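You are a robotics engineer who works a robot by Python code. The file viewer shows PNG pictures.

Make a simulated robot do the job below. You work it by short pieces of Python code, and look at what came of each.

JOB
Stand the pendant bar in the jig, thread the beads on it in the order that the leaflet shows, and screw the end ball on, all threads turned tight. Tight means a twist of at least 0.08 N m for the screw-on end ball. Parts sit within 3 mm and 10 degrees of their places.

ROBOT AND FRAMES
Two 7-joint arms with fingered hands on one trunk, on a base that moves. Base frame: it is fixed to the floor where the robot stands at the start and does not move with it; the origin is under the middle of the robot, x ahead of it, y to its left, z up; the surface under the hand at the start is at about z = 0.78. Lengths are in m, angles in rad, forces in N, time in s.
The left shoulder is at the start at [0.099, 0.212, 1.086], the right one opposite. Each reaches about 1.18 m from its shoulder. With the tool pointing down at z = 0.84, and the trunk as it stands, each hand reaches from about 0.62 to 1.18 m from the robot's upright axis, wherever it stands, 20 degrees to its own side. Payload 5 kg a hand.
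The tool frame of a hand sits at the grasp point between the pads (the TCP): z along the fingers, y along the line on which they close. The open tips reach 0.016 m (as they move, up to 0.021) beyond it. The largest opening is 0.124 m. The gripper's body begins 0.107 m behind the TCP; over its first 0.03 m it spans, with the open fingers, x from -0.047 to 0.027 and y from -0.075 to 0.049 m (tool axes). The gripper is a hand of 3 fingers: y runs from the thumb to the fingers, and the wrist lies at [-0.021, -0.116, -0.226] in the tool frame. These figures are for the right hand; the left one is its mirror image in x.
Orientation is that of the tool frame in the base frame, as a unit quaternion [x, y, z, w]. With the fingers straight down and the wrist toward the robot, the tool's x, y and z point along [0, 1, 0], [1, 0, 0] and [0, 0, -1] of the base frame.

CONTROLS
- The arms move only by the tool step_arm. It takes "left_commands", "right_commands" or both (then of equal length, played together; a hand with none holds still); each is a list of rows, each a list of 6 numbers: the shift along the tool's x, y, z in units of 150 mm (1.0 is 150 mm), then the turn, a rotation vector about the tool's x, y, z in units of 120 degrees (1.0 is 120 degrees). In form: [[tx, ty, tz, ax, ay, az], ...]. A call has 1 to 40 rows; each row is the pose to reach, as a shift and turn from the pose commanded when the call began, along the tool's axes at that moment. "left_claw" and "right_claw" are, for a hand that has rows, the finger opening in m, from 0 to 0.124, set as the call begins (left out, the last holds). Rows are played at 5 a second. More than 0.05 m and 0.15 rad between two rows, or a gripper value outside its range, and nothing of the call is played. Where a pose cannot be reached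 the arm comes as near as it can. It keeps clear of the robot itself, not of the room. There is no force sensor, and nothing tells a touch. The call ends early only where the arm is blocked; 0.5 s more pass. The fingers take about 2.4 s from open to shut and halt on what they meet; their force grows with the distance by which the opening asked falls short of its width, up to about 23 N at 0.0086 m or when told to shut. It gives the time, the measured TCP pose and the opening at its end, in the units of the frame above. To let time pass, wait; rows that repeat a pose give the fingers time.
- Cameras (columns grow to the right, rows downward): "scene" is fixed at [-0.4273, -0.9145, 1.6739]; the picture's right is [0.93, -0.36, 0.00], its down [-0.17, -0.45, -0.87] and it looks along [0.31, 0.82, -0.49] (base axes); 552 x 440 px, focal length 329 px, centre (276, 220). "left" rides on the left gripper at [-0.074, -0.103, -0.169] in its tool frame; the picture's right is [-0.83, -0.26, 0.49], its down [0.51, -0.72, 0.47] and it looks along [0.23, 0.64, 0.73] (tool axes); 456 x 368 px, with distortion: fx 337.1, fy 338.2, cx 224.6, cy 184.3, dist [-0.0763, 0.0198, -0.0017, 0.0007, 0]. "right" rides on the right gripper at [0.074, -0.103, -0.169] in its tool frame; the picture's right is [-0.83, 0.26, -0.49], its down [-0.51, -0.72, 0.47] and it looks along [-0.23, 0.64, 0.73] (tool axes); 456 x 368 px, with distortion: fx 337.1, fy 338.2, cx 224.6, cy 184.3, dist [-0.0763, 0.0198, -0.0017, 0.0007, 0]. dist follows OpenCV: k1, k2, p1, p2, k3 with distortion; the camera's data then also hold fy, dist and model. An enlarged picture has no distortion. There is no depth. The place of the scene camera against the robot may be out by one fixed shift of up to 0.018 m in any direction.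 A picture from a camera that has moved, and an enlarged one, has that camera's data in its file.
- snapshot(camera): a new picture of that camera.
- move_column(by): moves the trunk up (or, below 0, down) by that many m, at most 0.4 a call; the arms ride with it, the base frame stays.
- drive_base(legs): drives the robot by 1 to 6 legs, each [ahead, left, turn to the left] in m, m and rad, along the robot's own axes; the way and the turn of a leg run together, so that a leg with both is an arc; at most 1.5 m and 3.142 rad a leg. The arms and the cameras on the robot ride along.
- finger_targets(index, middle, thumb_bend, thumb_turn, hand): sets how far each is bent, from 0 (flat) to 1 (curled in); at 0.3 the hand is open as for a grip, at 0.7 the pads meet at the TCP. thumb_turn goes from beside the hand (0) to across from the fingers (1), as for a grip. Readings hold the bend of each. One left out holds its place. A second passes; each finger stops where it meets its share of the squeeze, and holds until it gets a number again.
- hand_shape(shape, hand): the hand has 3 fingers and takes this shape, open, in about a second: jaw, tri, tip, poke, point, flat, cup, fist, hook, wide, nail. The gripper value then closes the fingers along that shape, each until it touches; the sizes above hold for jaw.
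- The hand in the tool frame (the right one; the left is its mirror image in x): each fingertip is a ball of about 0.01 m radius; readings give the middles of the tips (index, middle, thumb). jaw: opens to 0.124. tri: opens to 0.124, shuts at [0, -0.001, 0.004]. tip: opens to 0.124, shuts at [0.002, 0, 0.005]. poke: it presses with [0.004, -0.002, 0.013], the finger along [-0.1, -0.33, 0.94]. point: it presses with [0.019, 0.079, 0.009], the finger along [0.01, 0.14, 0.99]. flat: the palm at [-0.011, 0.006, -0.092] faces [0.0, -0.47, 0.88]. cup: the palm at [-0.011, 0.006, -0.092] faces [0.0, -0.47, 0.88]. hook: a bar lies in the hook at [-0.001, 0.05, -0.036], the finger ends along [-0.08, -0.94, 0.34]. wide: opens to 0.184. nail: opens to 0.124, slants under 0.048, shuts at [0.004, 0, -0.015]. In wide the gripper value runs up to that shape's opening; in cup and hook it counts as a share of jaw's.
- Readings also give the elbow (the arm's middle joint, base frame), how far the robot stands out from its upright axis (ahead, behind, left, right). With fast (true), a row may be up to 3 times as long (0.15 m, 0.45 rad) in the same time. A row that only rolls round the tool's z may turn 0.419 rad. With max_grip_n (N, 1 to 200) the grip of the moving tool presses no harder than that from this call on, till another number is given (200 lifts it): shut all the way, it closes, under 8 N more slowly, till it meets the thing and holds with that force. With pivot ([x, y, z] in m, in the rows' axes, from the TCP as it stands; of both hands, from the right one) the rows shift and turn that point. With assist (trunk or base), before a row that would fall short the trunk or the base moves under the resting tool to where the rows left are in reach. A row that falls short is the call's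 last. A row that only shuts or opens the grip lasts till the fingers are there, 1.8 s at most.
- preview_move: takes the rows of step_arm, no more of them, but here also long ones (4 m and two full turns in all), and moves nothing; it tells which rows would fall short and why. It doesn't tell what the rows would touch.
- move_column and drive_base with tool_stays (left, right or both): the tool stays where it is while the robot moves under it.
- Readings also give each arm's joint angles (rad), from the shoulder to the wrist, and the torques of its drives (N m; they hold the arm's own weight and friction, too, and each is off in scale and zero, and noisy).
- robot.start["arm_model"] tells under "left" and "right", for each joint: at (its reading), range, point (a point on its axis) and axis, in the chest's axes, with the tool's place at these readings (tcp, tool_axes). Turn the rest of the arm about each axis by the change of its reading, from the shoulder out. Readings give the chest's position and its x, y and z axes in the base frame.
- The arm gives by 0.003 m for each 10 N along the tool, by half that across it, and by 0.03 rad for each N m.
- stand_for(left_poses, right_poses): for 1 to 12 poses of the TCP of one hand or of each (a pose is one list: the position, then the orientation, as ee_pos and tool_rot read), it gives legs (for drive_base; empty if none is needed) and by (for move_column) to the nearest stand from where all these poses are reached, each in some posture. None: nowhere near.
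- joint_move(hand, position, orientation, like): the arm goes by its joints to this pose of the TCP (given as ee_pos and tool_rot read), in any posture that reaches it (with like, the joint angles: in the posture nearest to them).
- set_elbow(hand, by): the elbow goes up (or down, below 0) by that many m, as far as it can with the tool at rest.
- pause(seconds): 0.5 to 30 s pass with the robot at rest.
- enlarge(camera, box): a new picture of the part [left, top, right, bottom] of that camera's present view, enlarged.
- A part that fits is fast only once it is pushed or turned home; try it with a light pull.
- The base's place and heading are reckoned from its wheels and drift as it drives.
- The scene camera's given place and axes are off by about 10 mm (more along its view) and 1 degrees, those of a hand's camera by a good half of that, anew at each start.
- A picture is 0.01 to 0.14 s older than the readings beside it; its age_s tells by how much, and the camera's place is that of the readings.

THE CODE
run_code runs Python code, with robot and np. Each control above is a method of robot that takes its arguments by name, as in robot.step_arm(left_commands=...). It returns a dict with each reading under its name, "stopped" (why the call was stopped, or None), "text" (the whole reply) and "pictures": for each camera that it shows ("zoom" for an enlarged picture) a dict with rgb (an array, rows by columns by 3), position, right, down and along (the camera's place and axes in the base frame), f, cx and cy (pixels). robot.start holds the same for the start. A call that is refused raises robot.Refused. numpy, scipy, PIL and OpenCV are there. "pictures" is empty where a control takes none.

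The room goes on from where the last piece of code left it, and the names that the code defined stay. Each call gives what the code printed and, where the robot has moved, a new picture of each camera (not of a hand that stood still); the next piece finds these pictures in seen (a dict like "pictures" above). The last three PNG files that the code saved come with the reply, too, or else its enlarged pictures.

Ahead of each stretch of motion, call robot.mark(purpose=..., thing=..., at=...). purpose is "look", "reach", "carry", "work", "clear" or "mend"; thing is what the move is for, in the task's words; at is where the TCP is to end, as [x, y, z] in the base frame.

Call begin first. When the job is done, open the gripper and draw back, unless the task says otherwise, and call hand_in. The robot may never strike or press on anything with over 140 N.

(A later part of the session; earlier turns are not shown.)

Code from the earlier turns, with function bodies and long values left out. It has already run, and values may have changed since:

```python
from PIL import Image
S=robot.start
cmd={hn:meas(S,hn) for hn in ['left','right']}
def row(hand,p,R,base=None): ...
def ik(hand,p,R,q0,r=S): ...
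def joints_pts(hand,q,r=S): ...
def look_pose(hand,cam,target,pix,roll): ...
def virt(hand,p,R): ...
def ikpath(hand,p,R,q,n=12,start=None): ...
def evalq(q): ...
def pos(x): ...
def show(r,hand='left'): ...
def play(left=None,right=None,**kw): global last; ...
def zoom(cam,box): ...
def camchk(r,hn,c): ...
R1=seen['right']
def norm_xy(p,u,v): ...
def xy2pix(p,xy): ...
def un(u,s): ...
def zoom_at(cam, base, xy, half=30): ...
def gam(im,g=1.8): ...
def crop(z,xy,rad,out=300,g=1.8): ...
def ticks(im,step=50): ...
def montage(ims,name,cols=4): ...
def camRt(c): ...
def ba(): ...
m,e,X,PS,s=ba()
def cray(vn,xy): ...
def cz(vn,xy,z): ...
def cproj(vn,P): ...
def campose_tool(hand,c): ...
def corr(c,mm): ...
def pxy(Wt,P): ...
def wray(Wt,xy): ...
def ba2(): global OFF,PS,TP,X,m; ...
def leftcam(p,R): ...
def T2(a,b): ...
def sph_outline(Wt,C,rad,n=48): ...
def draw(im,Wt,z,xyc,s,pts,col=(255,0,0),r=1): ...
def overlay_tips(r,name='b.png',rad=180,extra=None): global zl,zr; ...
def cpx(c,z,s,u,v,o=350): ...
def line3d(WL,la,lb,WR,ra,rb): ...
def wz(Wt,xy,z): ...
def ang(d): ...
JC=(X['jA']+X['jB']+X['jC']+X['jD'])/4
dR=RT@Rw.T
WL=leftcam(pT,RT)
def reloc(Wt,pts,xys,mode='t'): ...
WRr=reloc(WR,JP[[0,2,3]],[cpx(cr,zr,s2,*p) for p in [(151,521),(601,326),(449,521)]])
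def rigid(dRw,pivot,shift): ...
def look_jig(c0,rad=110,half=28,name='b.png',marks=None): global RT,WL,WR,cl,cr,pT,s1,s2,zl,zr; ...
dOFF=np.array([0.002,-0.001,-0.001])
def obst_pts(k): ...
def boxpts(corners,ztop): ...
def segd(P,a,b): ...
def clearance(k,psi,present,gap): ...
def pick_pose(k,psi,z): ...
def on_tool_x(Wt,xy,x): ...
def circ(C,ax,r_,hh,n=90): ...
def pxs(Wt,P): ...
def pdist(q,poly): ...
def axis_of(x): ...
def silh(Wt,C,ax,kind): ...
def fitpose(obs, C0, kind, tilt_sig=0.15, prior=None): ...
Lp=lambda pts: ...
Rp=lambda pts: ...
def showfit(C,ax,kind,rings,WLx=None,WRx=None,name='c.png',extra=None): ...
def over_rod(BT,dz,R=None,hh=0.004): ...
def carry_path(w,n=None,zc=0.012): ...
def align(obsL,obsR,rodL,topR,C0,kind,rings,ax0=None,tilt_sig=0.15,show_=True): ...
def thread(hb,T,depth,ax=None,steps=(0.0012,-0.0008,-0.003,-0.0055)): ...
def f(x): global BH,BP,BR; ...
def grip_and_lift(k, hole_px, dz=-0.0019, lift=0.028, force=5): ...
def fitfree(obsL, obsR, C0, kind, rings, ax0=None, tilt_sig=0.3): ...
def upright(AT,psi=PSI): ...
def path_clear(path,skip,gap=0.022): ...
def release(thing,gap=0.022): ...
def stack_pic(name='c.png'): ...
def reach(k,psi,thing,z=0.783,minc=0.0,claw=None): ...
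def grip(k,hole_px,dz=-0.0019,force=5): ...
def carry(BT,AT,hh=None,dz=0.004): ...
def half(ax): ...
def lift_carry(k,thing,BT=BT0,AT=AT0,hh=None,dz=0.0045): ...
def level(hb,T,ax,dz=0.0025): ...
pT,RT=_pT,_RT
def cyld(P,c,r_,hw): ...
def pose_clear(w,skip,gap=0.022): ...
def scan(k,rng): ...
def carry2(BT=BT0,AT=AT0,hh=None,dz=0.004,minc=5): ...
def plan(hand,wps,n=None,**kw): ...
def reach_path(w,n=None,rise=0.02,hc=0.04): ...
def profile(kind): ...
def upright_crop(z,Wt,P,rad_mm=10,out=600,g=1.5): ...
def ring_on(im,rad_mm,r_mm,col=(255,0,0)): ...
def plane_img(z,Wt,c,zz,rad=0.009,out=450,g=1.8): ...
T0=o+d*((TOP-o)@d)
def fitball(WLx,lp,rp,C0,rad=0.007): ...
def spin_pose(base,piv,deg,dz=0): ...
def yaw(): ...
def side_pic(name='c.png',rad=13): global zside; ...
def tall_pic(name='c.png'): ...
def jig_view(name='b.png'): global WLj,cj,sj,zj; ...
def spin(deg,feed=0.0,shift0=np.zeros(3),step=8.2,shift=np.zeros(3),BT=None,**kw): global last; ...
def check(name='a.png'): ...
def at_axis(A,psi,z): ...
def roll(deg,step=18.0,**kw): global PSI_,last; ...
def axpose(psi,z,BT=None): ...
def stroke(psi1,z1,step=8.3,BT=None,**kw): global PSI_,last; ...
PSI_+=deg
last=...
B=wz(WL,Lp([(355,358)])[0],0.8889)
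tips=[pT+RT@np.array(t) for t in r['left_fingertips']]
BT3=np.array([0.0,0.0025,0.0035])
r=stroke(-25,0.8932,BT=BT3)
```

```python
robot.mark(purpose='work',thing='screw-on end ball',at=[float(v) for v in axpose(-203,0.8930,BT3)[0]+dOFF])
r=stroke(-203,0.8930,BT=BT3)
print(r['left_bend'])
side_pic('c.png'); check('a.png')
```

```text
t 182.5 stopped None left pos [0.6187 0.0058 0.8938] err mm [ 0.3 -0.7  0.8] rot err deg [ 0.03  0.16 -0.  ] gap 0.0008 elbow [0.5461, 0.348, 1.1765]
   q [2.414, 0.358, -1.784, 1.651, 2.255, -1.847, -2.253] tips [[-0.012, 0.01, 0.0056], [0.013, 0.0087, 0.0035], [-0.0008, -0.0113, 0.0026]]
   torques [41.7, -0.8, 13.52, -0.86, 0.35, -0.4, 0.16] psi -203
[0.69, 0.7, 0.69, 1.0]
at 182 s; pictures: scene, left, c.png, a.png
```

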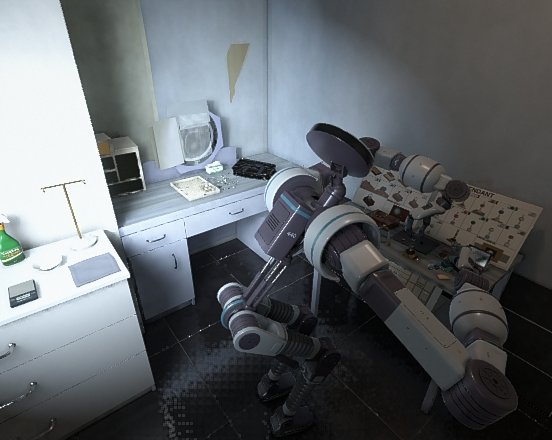

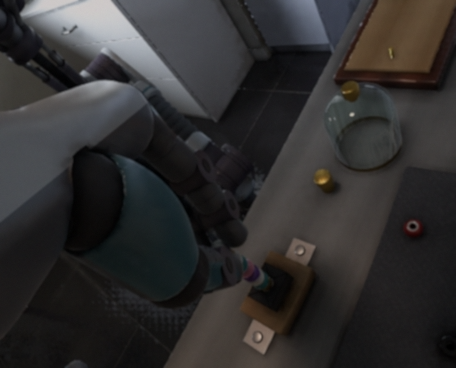

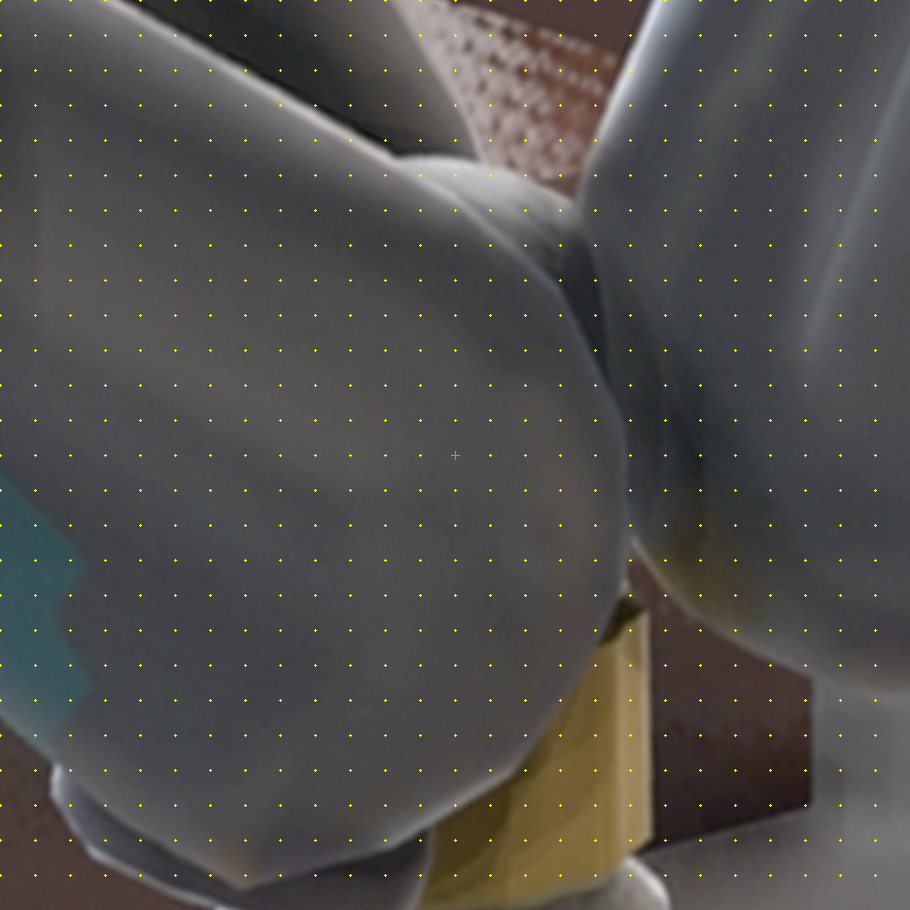

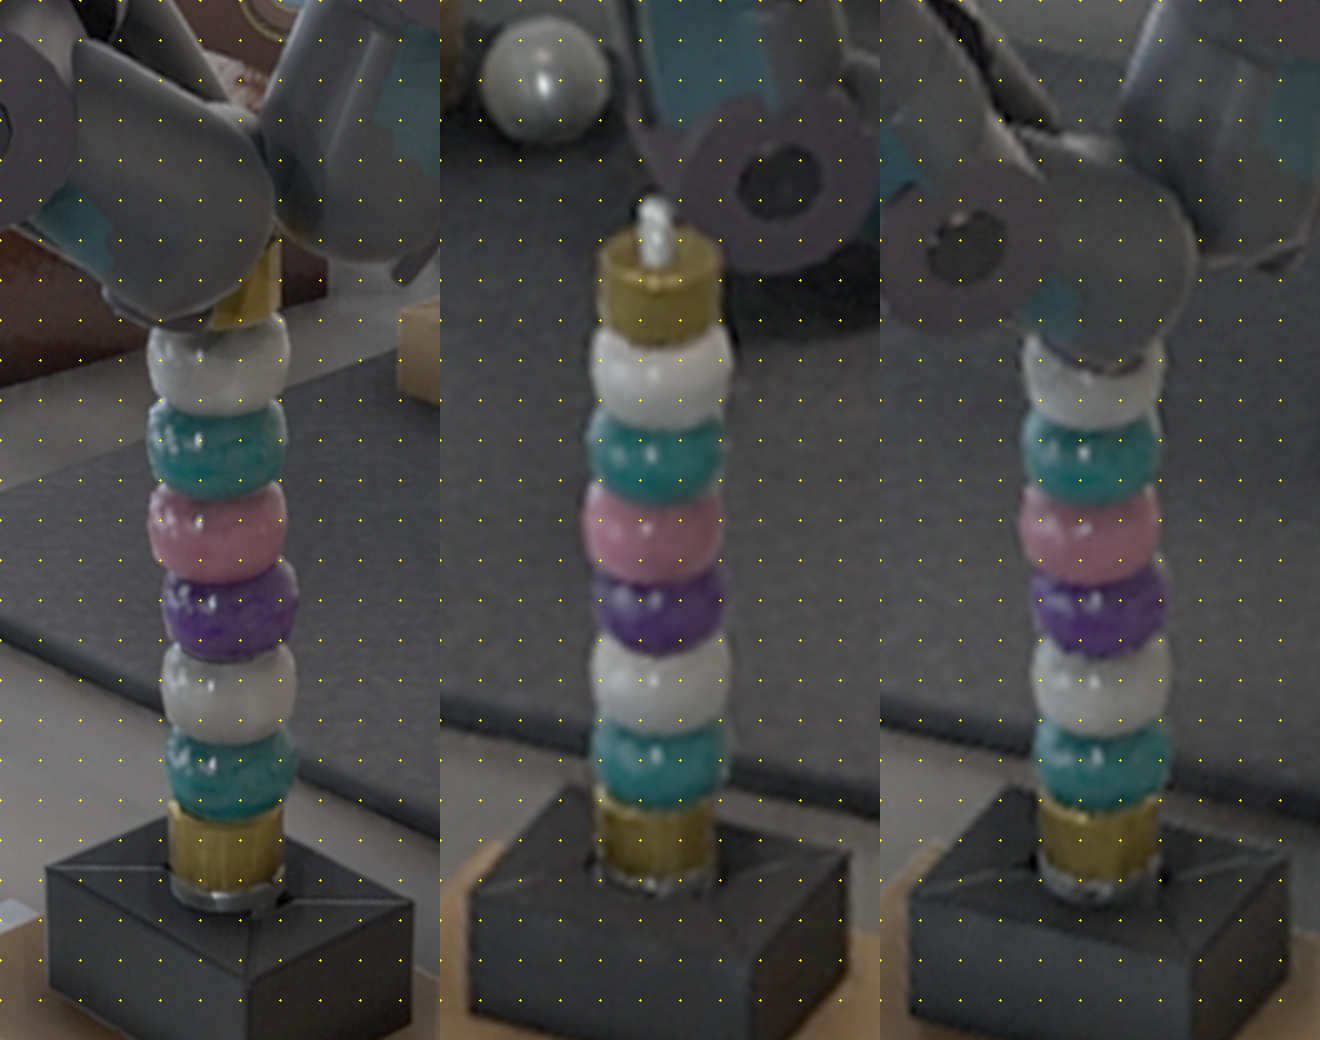

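```python
r=robot.snapshot(camera='right'); print(r.keys()); print(r['text'][:500])
print(robot.start['arm_model']['left'])
```

```text
dict_keys(['stopped', 'text', 'taken', 'pictures'])
taken
{'at': [1.53833, 1.28055, -0.15952, 2.27853, 1.42576, -1.83591, 0.74979], 'range': [[-1.15192, 2.96706], [-0.40143, 2.56563], [-2.56563, 2.56563], [0.03491, 2.51327], [-2.86234, 2.86234], [-2.00713, 2.00713], [-3.00197, 3.00197]], 'point': [[0.02, 0.1279, 0.0], [0.02, 0.2117, 0.0], [0.0611, 0.3492, -0.0013], [0.1635, 0.6685, 0.0308], [0.1691, 0.6006, 0.1597], [0.1553, 0.4032, 0.3856], [0.2079, 0.4032, 0.3696]], 'axis': [[0.0, -1.0, 0.0], [0.0325, 0.0, 0.9995], [-0.2861, -0.9582, 0.0093], [0.9403, -0.2826, -0.1896], [0.046, 0.6575, -0.7521], [-0.1978, -0.732, -0.652], [-0.957, 0.0003, 0.29]], 'slides': [False, False, False, False, False, False, False], 'tcp': [0.3818, 0.3818, 0.2718], 'tool_axes': [[0.0002, 1.0, -0.0003], [0.8076, 0.0, 0.5898], [0.5898, -0.0004, -0.8076]]}
at 182 s; pictures: none, as the robot has not moved
```

```python
r=play([cmd['left']],left_claw=0.034); print(r['left_joint torques'])
imA=side_pic('c.png'); zA=zside
look_jig(T0,rad=130)
```

```text
t 184.0 stopped None left pos [0.619  0.0062 0.893 ] err mm [ 0.6 -0.3  0. ] rot err deg [ 0.25  0.03 -0.  ] gap 0.0334 elbow [0.5461, 0.348, 1.1765]
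   q [2.414, 0.358, -1.784, 1.653, 2.253, -1.847, -2.25] tips [[-0.0117, 0.0271, 0.0058], [0.0134, 0.0275, 0.0048], [-0.0004, -0.0278, 0.0039]]
[44.77, -0.38, 16.57, -1.92, 0.85, -0.8, 0.32]
at 184 s; pictures: scene, left, c.png, b.png
```

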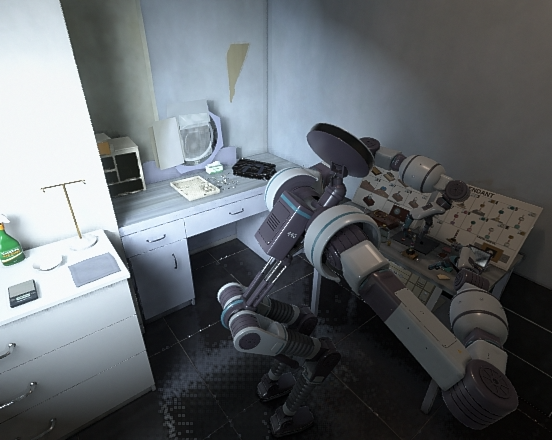

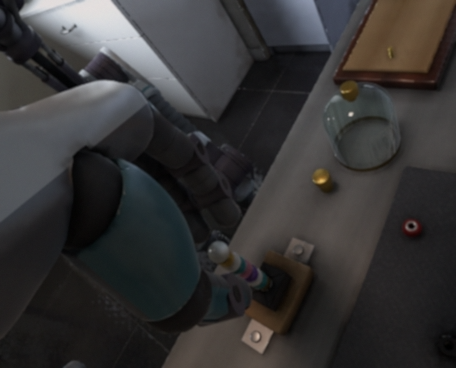

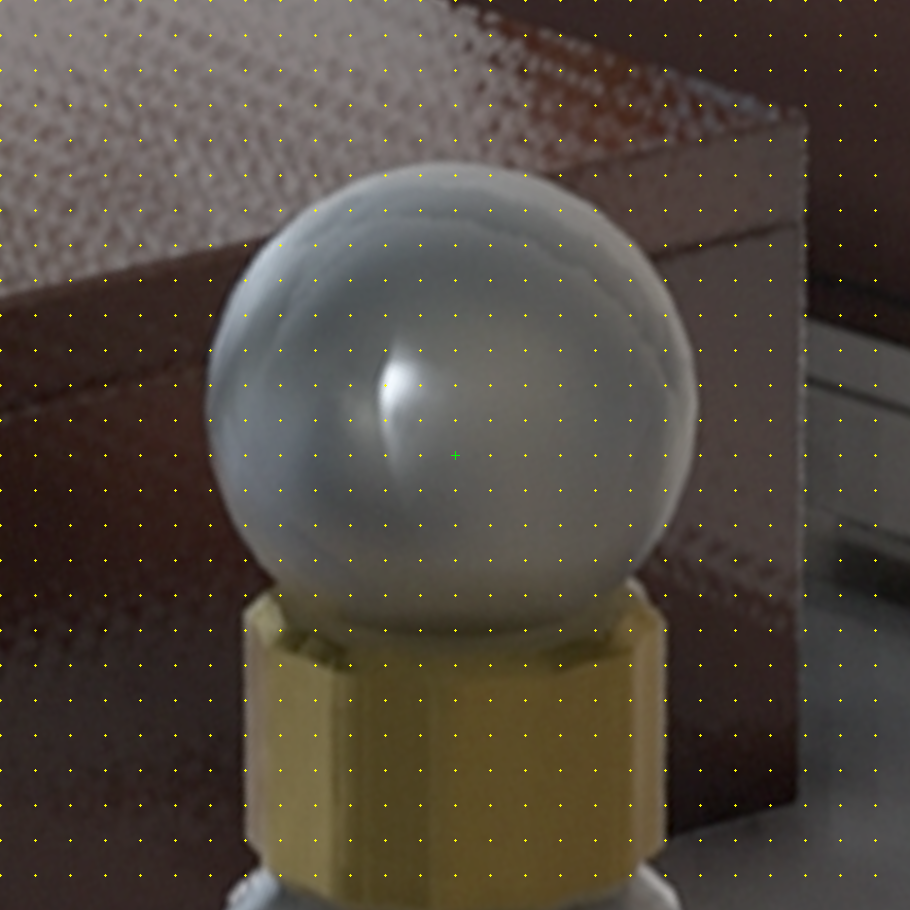

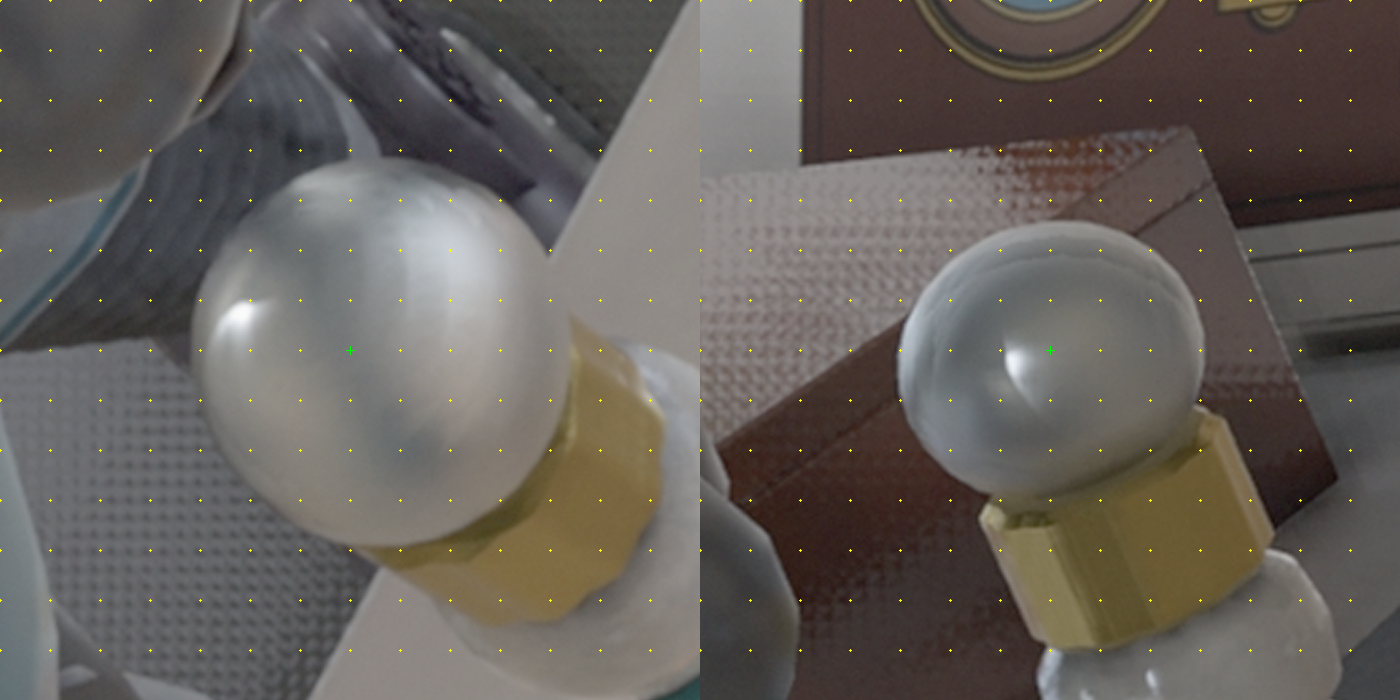

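```python
def rollback(psi1,z1,BT):
    global last,PSI_
    p0,Ra=cmd['left']; piv=p0+Ra@BT; deg=psi1-PSI_
    n=int(np.ceil(abs(deg)/18))+1
    v=np.ones(n); v[0]=v[-1]=0.5; s_=np.cumsum(v)/v.sum()
    p1,R1_=axpose(psi1,z1,BT); sh=Ra.T@((p1+R1_@BT)-piv)/0.15
    rows=[[0,0,0,0,0,-deg*u/120] for u in s_[:-1]]
    rows+= [[0,0,0,0,0,-deg*(1-3/abs(deg))/120], list(sh)+[0,0,-deg/120]]
    r=robot.step_arm(left_commands=rows,pivot=list(map(float,BT)))
    cmd['left']=(p1,R1_); PSI_=psi1; last=r; show(r); print('   torques',r['left_joint torques']); return r
robot.mark(purpose='work',thing='screw-on end ball',at=[float(v) for v in axpose(62,0.8937,BT3)[0]+dOFF])
r=rollback(62,0.8937,BT3)
look_jig(T0,rad=200,half=36,marks=[cmd['left'][0]+dOFF+dR@cmd['left'][1]@BT3])
```

```text
t 188.3 stopped None left pos [0.6157 0.0023 0.8935] err mm [ 1.6 -0.6 -0.2] rot err deg [-0.08  0.14  0.12] gap 0.0335 elbow [0.5281, 0.3286, 1.2717]
   q [2.632, 0.312, -1.934, 2.058, 1.585, -1.785, 2.723] tips [[-0.0117, 0.0271, 0.0058], [0.0134, 0.0275, 0.0048], [-0.0004, -0.0278, 0.0039]]
   torques [39.21, -0.36, 14.79, -3.32, -0.66, -1.04, 0.16]
at 188 s; pictures: scene, left, b.png
```

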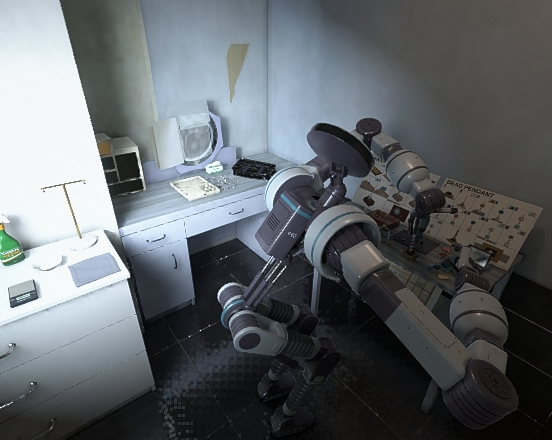

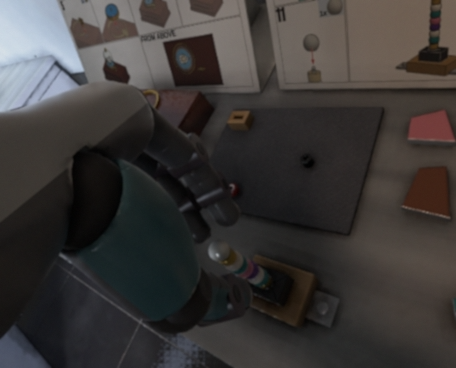

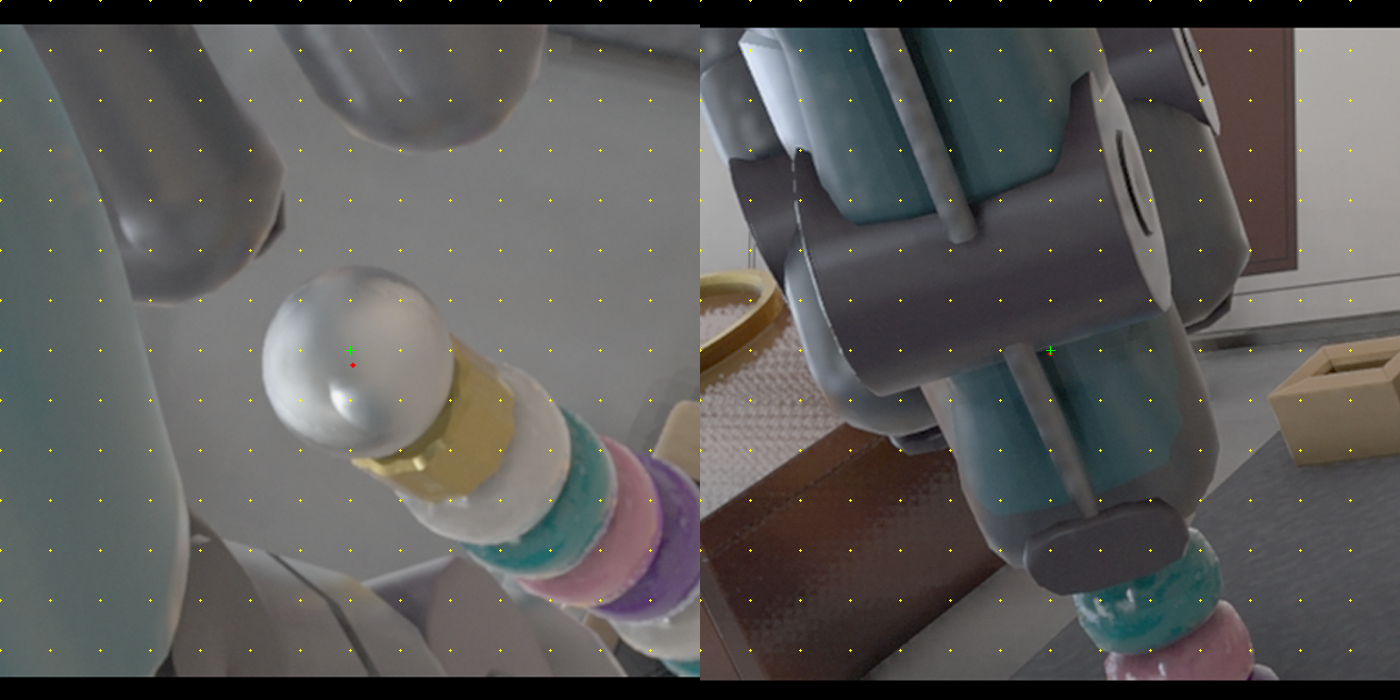

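```python
robot.mark(purpose='work',thing='screw-on end ball',at=[float(v) for v in axpose(-25,0.8927,BT3)[0]+dOFF])
r=play([cmd['left']],left_claw=0.0,max_grip_n=18); print(r['left_bend'],r['left_joint torques'])
if r['left_fingertips'][0][1]>0.006:
    r=stroke(-25,0.8927,BT=BT3); print(r['left_bend'])
side_pic('c.png'); check('a.png')
```

```text
t 190.0 stopped None left pos [0.615  0.0028 0.8929] err mm [ 0.9 -0.1 -0.8] rot err deg [0.03 0.11 0.09] gap 0.0024 elbow [0.5281, 0.3286, 1.2717]
   q [2.63, 0.311, -1.936, 2.058, 1.583, -1.785, 2.721] tips [[-0.012, 0.0067, 0.0043], [0.0131, 0.0109, 0.0054], [0.0001, -0.0133, 0.0033]]
[0.7, 0.69, 0.68, 1.0] [38.58, 0.14, 13.96, -3.23, -0.43, -1.07, 0.24]
t 193.1 stopped None left pos [0.6122 0.0059 0.8925] err mm [-0.5 -1.3 -0.2] rot err deg [-0.04 -0.16 -0.16] gap 0.0 elbow [0.4564, 0.5002, 1.2286]
   q [2.608, 0.714, -1.939, 2.304, 1.087, -1.058, 1.33] tips [[-0.0106, -0.0012, 0.0027], [0.0126, 0.0024, 0.0013], [0.0006, -0.0024, 0.0005]]
   torques [33.88, -4.26, 15.21, -3.17, -1.5, 0.58, 0.14] psi -25
[0.72, 0.72, 0.72, 1.0]
at 193 s; pictures: scene, left, c.png, a.png
```

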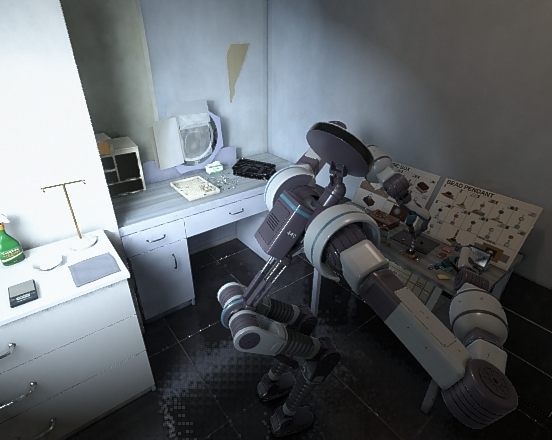

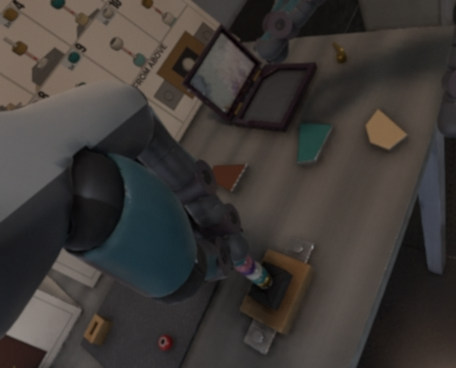

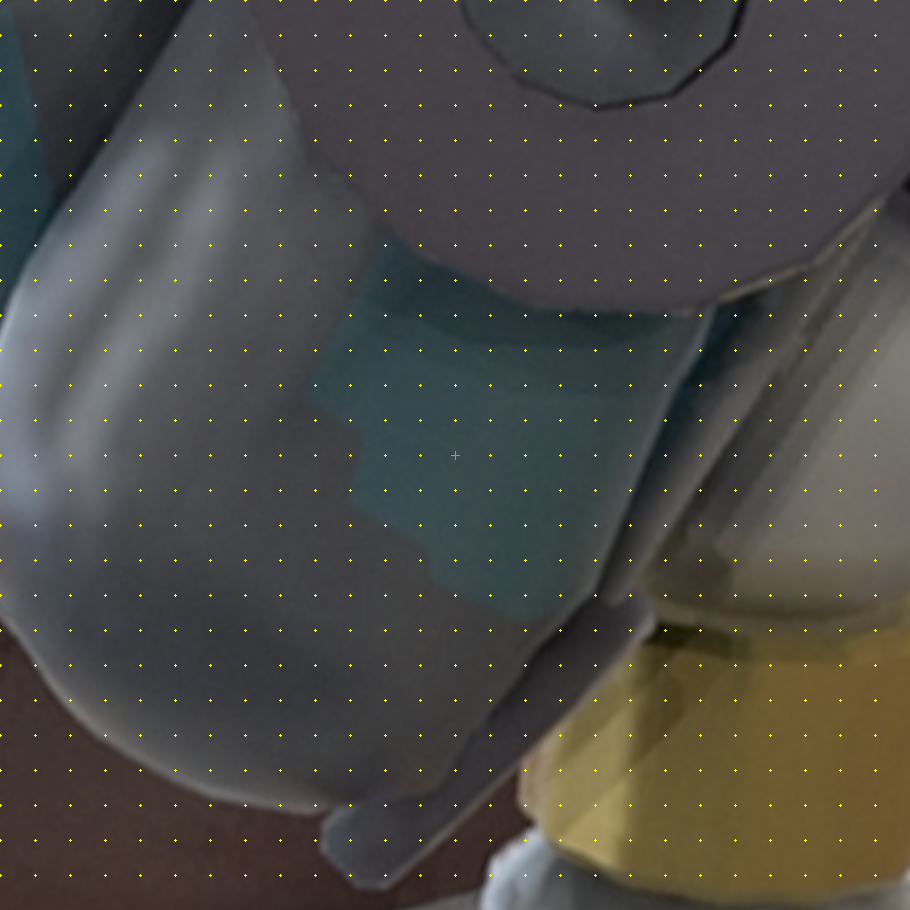

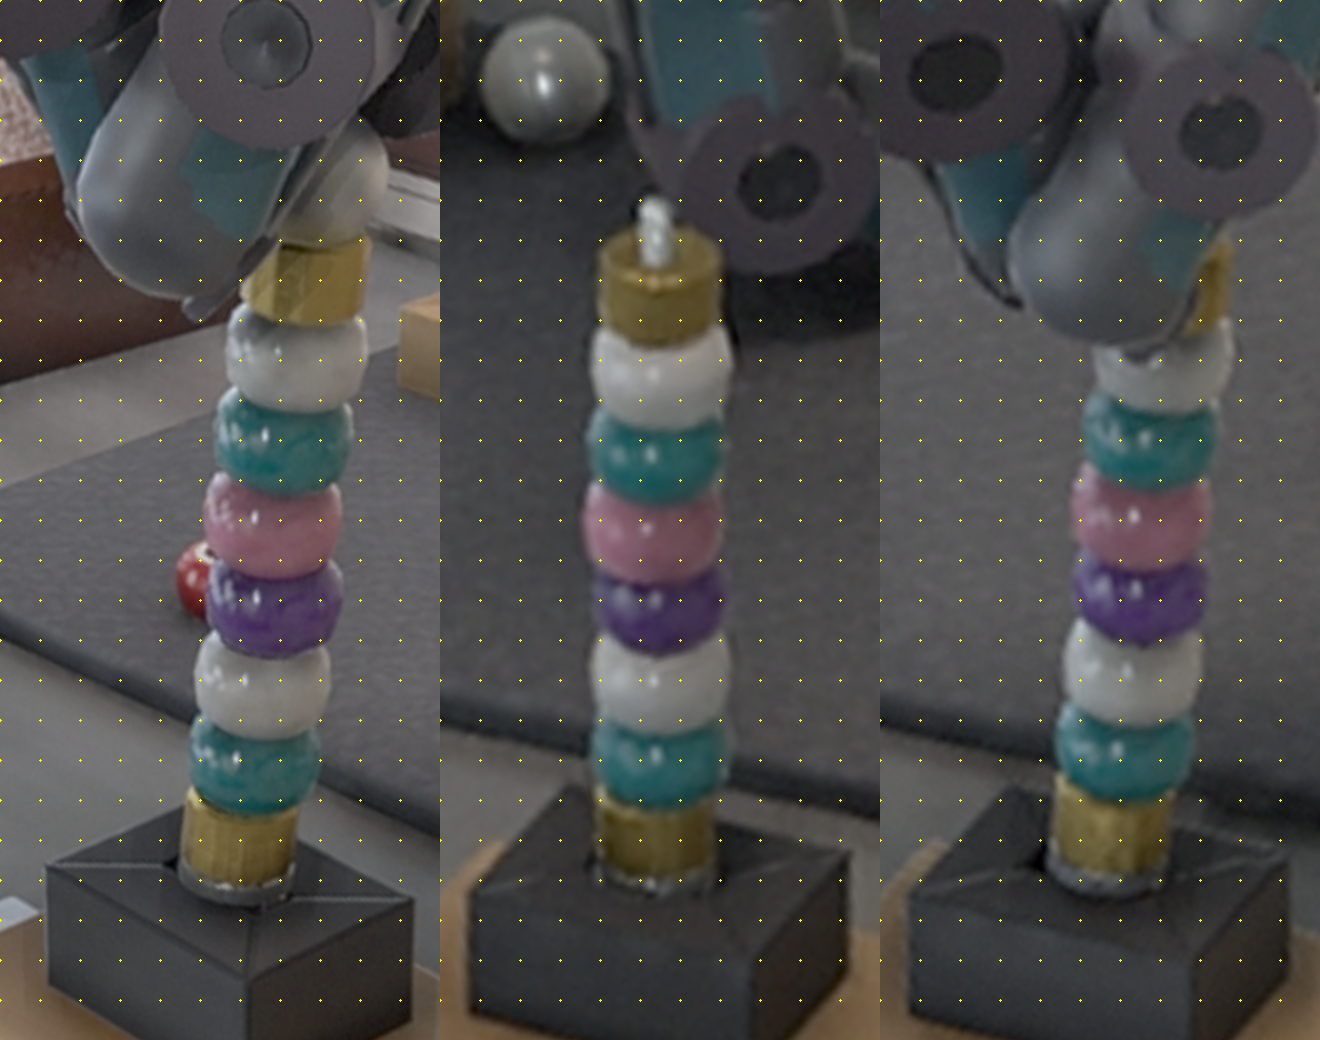

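```python
look_jig(T0+[0.006,-0.003,0],rad=220,half=40,marks=[np.array(r['left_ee_pos'])+cmd['left'][1]@np.array(t) for t in r['left_fingertips']])
zj=zoom_at('right',R1,pxy(WRr,JC),24); a=upright_crop(zj,WRr,JC+[0,0,0.002],14,700,1.6)
zs=zoom_at('scene',S['pictures']['scene'],cproj('S',JC),12); b=upright_crop(zs,PS['S'],JC+[0,0,0.002],14,700,1.6)
montage([ticks(a),ticks(b)],'d.png',2)
zs=zoom_at('scene',S['pictures']['scene'],cproj('S',T0),20); Image.fromarray(ticks(upright_crop(zs,PS['S'],T0,40,800,1.6),40)).save('e.png')
```

```text
at 193 s; pictures: b.png, d.png, e.png
```

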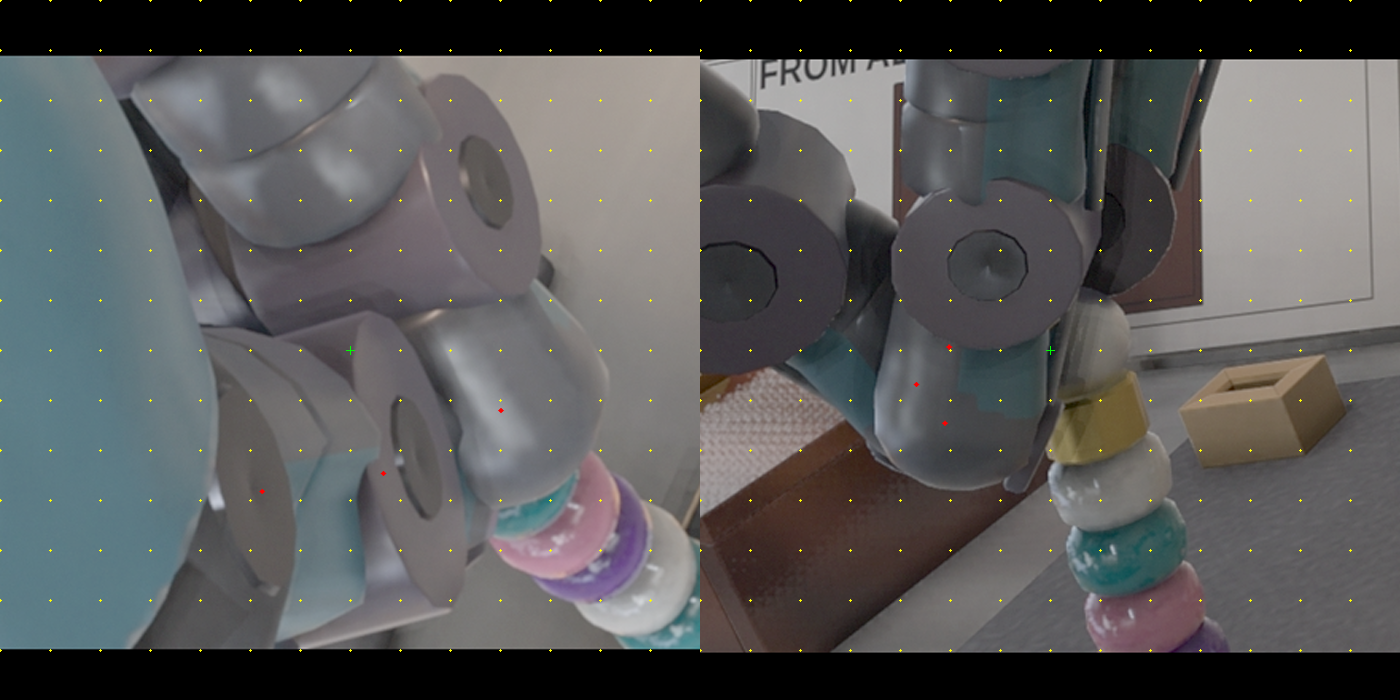

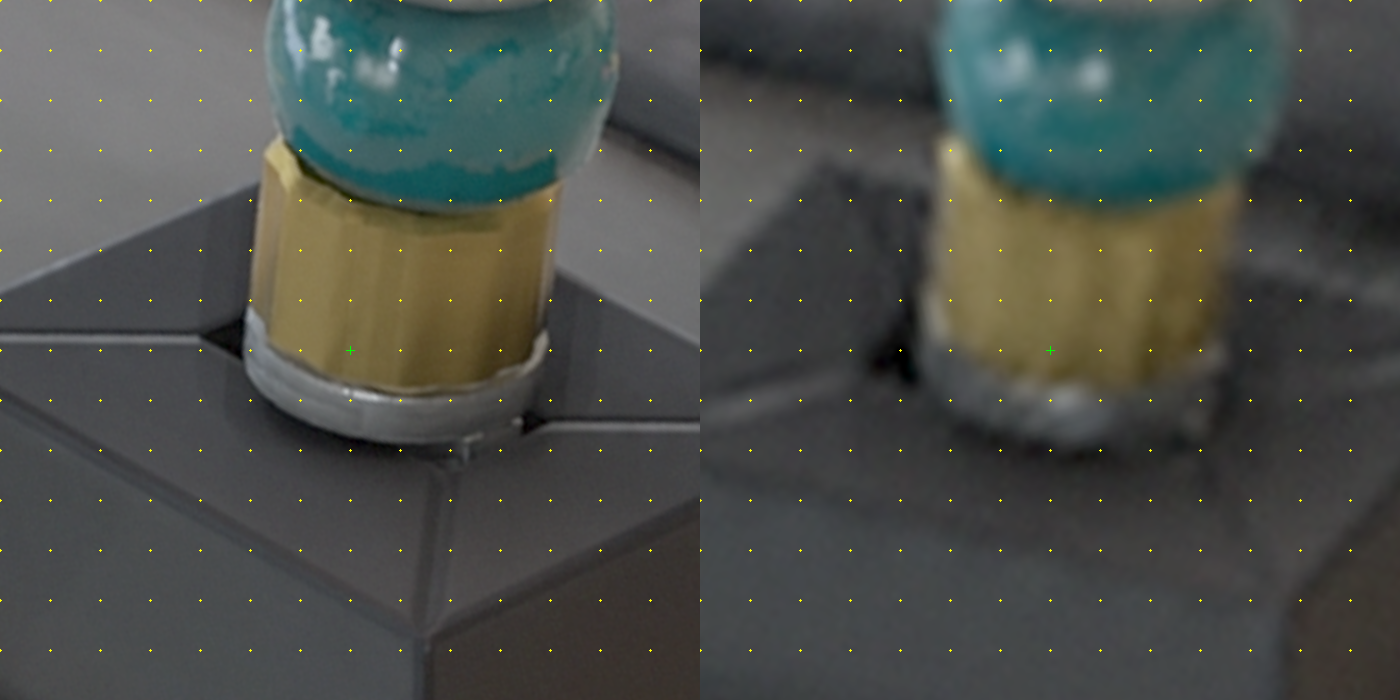

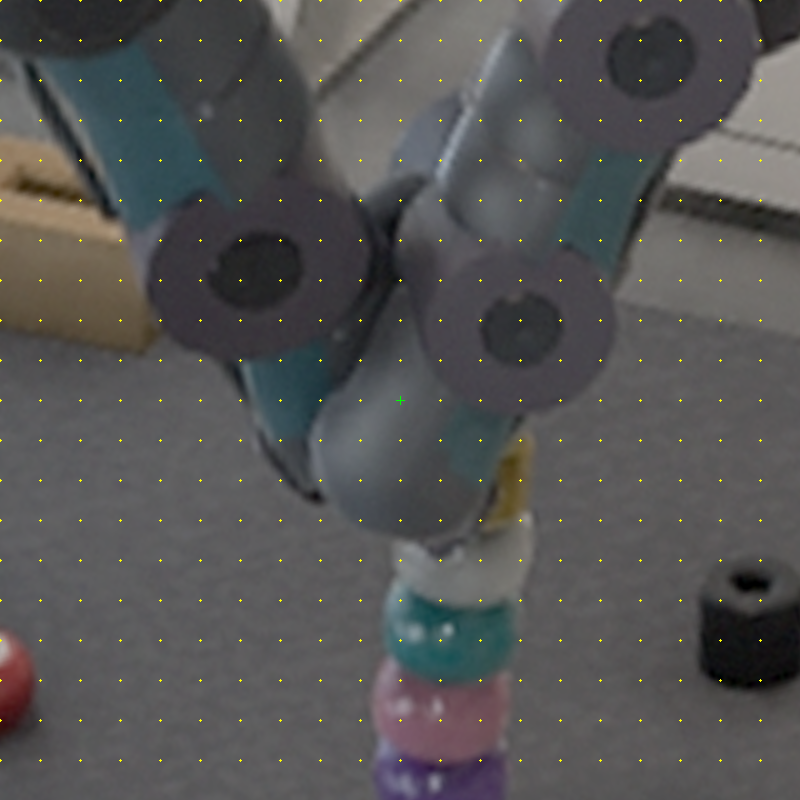

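```python
def urays(Wt,P,px_off_mm):
    D=np.array(P)-Wt[1]; d=D/np.linalg.norm(D); r_=np.cross(d,[0,0,1.]); r_/=np.linalg.norm(r_); dn=np.cross(d,r_)
    return r_,dn,d
rr,dr_,ar=urays(WRr,T0,0); rs,ds,as_=urays(PS['S'],T0,0)
print(rr,dr_,ar); print(rs,ds,as_)
# top white bead displacement: right cam (297-8-220)/10 mm right, up 0.6 ; scene (1163-1106)/10 right, up 1.6
A_=np.array([rr,dr_,rs,ds]); b_=np.array([6.9,-0.6,5.9,-1.6])
x,res,_,_=np.linalg.lstsq(A_,b_,rcond=None); print(x,res)
Rt=cmd['left'][1]; print('tool',Rt.T@x, 'ball', Rt.T@x*1.25)
```

```text
[ 0.9013 -0.4331  0.    ] [-0.1281 -0.2665 -0.9553] [ 0.4138  0.861  -0.2957]
[ 0.668  -0.7442  0.    ] [-0.3659 -0.3284 -0.8708] [ 0.648   0.5817 -0.4916]
[ 6.4196 -2.2906  0.2239] [0.0905]
tool [ 0.6371  6.7862 -0.2239] ball [ 0.7963  8.4827 -0.2798]
at 193 s; pictures: none, as the robot has not moved
```

```python
p0,Ra=cmd['left']; p1=p0+Ra@np.array([0.0,-0.0095,0])
robot.mark(purpose='mend',thing='pendant bar',at=[float(v) for v in p1+dOFF])
r=play([(p0+(p1-p0)*u,Ra) for u in (0.2,0.55,0.85,1.0)]); print(r['left_bend'],r['left_joint torques'])
side_pic('c.png',rad=16); check('a.png')
def collar_pic(name='d.png'):
    zj=zoom_at('right',R1,pxy(WRr,JC),24); a=upright_crop(zj,WRr,JC+[0,0,0.002],14,700,1.6)
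    zs=zoom_at('scene',S['pictures']['scene'],cproj('S',JC),12); b=upright_crop(zs,PS['S'],JC+[0,0,0.002],14,700,1.6)
    montage([ticks(a),ticks(b)],name,2)
collar_pic()
```

```text
t 194.4 stopped None left pos [0.605  0.0107 0.8921] err mm [ 0.9 -0.5 -0.6] rot err deg [-0.1  -0.06  0.09] gap 0.0 elbow [0.4528, 0.5058, 1.2277]
   q [2.609, 0.728, -1.937, 2.325, 1.082, -1.068, 1.34] tips [[-0.0119, 0.0011, 0.0027], [0.0135, 0.0042, 0.0026], [0.0011, 0.0005, -0.0006]]
[0.72, 0.72, 0.74, 1.0] [34.69, -4.69, 14.69, -2.26, -0.89, 0.67, 0.24]
at 194 s; pictures: scene, left, c.png, a.png, d.png
```

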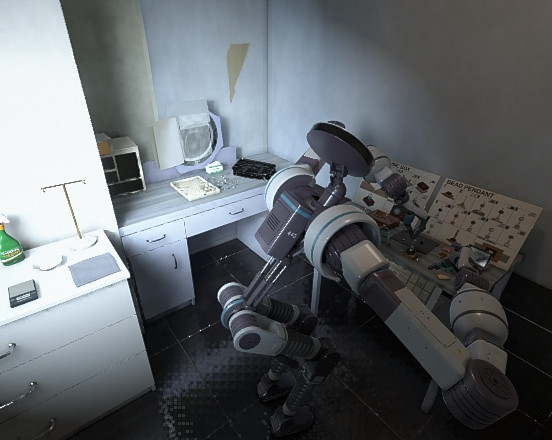

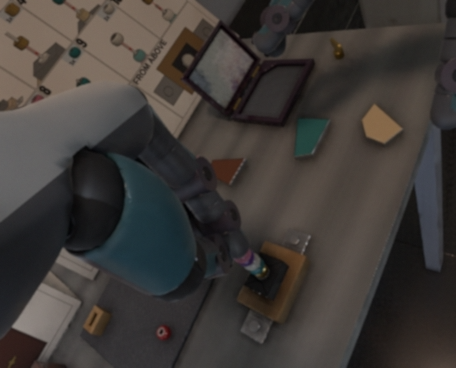

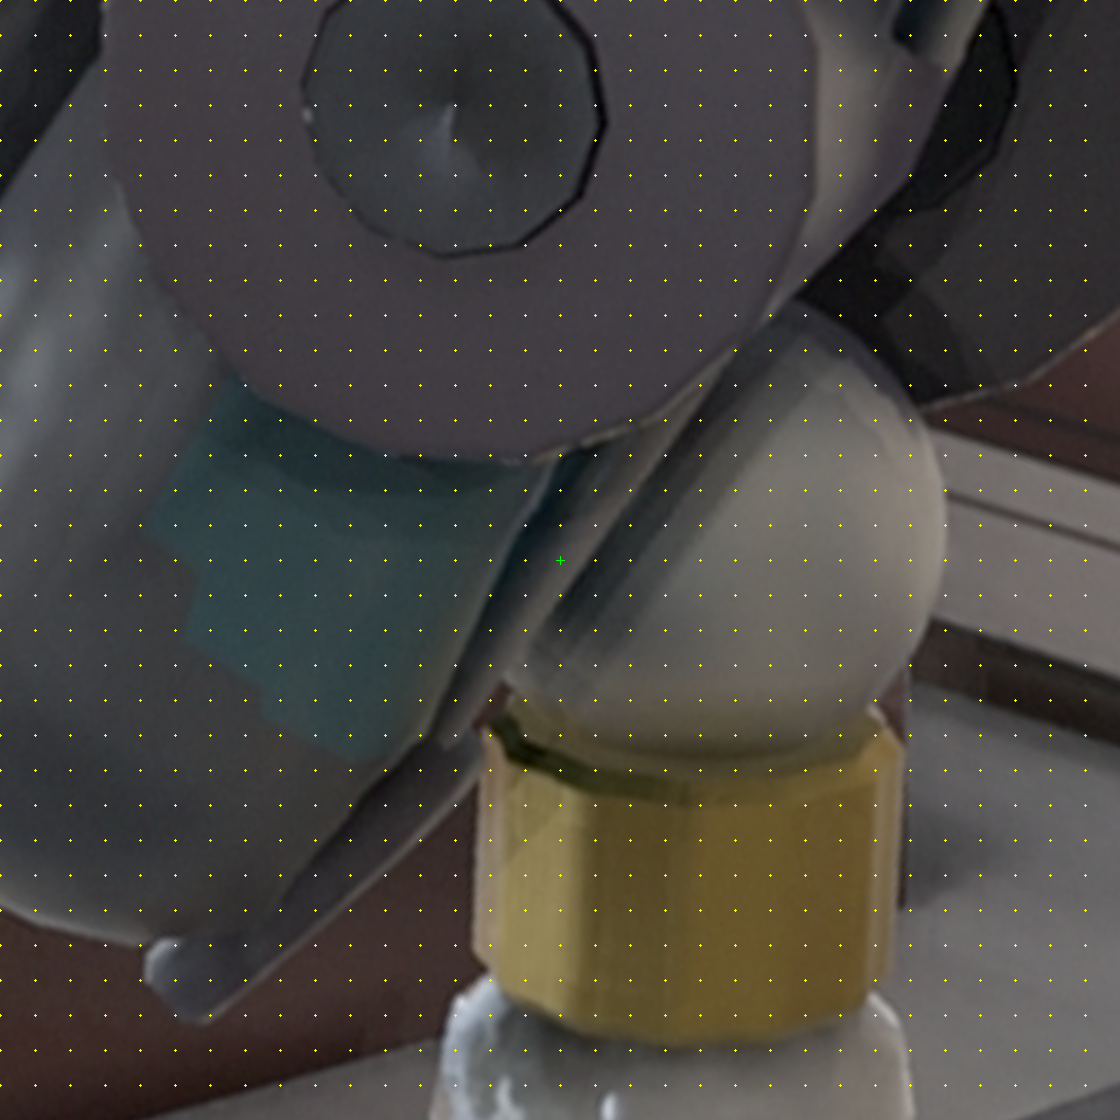

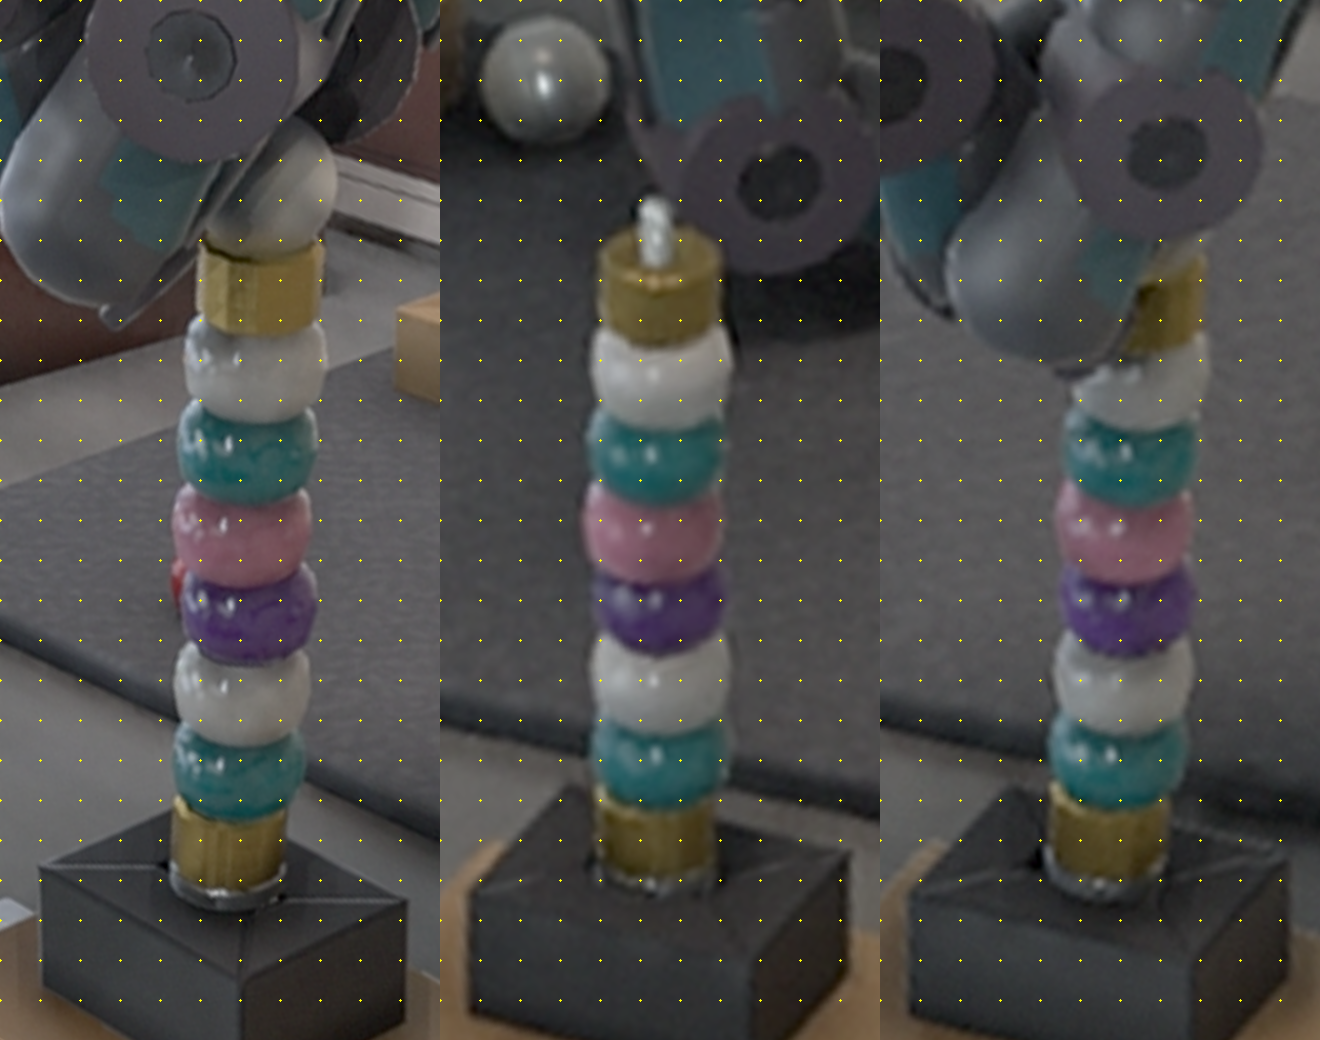

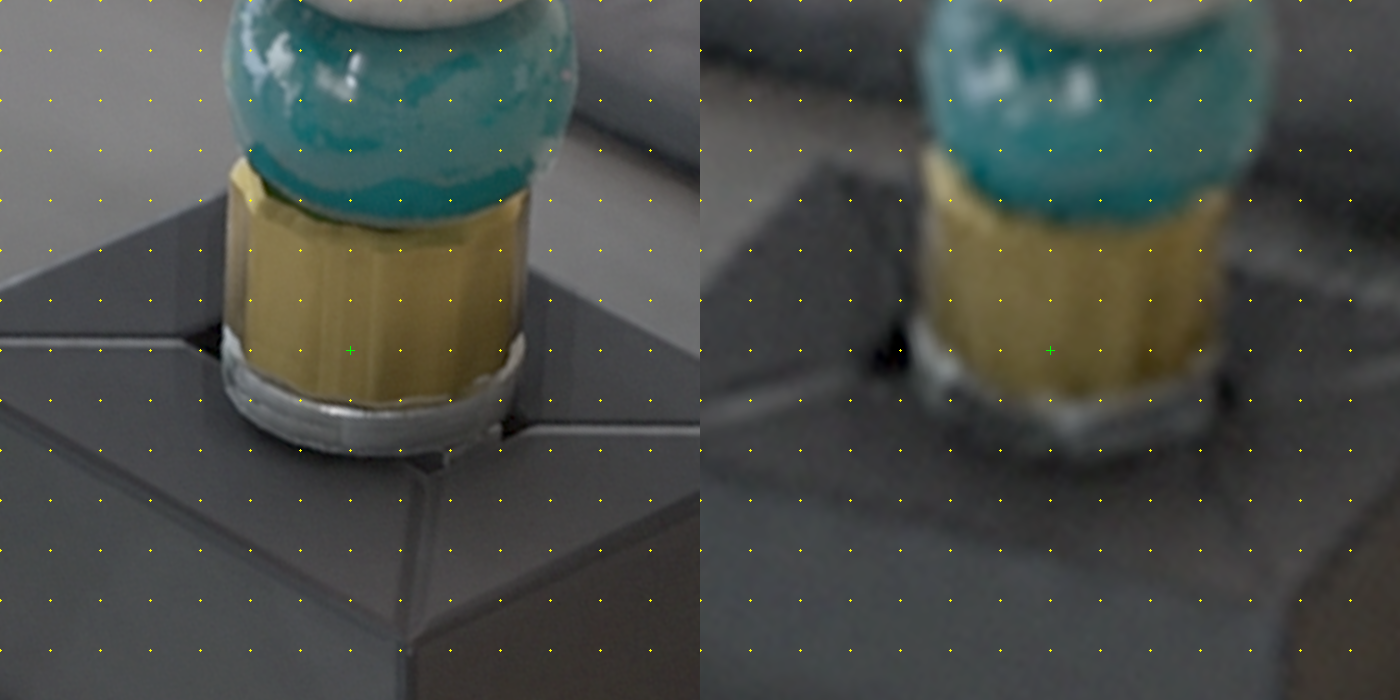

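```python
p0,Ra=cmd['left']
pts=[(-0.003,0.0),(-0.008,0.002),(-0.012,0.008),(-0.013,0.018),(-0.012,0.028),(-0.011,0.0325)]
path=[(p0+Ra@np.array([0,y,0])+np.array([0,0,z]),Ra) for y,z in pts]
robot.mark(purpose='mend',thing='pendant bar',at=[float(v) for v in path[-1][0]+dOFF])
r=play(path); print(r['left_bend'],r['left_joint torques'])
imB=side_pic('c.png'); zB=zside; check('a.png'); collar_pic()
```

```text
t 196.0 stopped None left pos [0.5949 0.0163 0.9247] err mm [ 0.7  0.5 -0.5] rot err deg [-0.1  -0.06  0.09] gap 0.0 elbow [0.4449, 0.518, 1.2266]
   q [2.602, 0.761, -1.848, 2.344, 1.154, -1.127, 1.293] tips [[-0.0119, 0.0006, 0.0024], [0.0131, 0.003, 0.0026], [0.0011, 0.0005, -0.0006]]
[0.72, 0.72, 0.73, 1.0] [33.3, -5.55, 14.99, -1.96, -1.21, 0.69, 0.29]
at 196 s; pictures: scene, left, c.png, a.png, d.png
```

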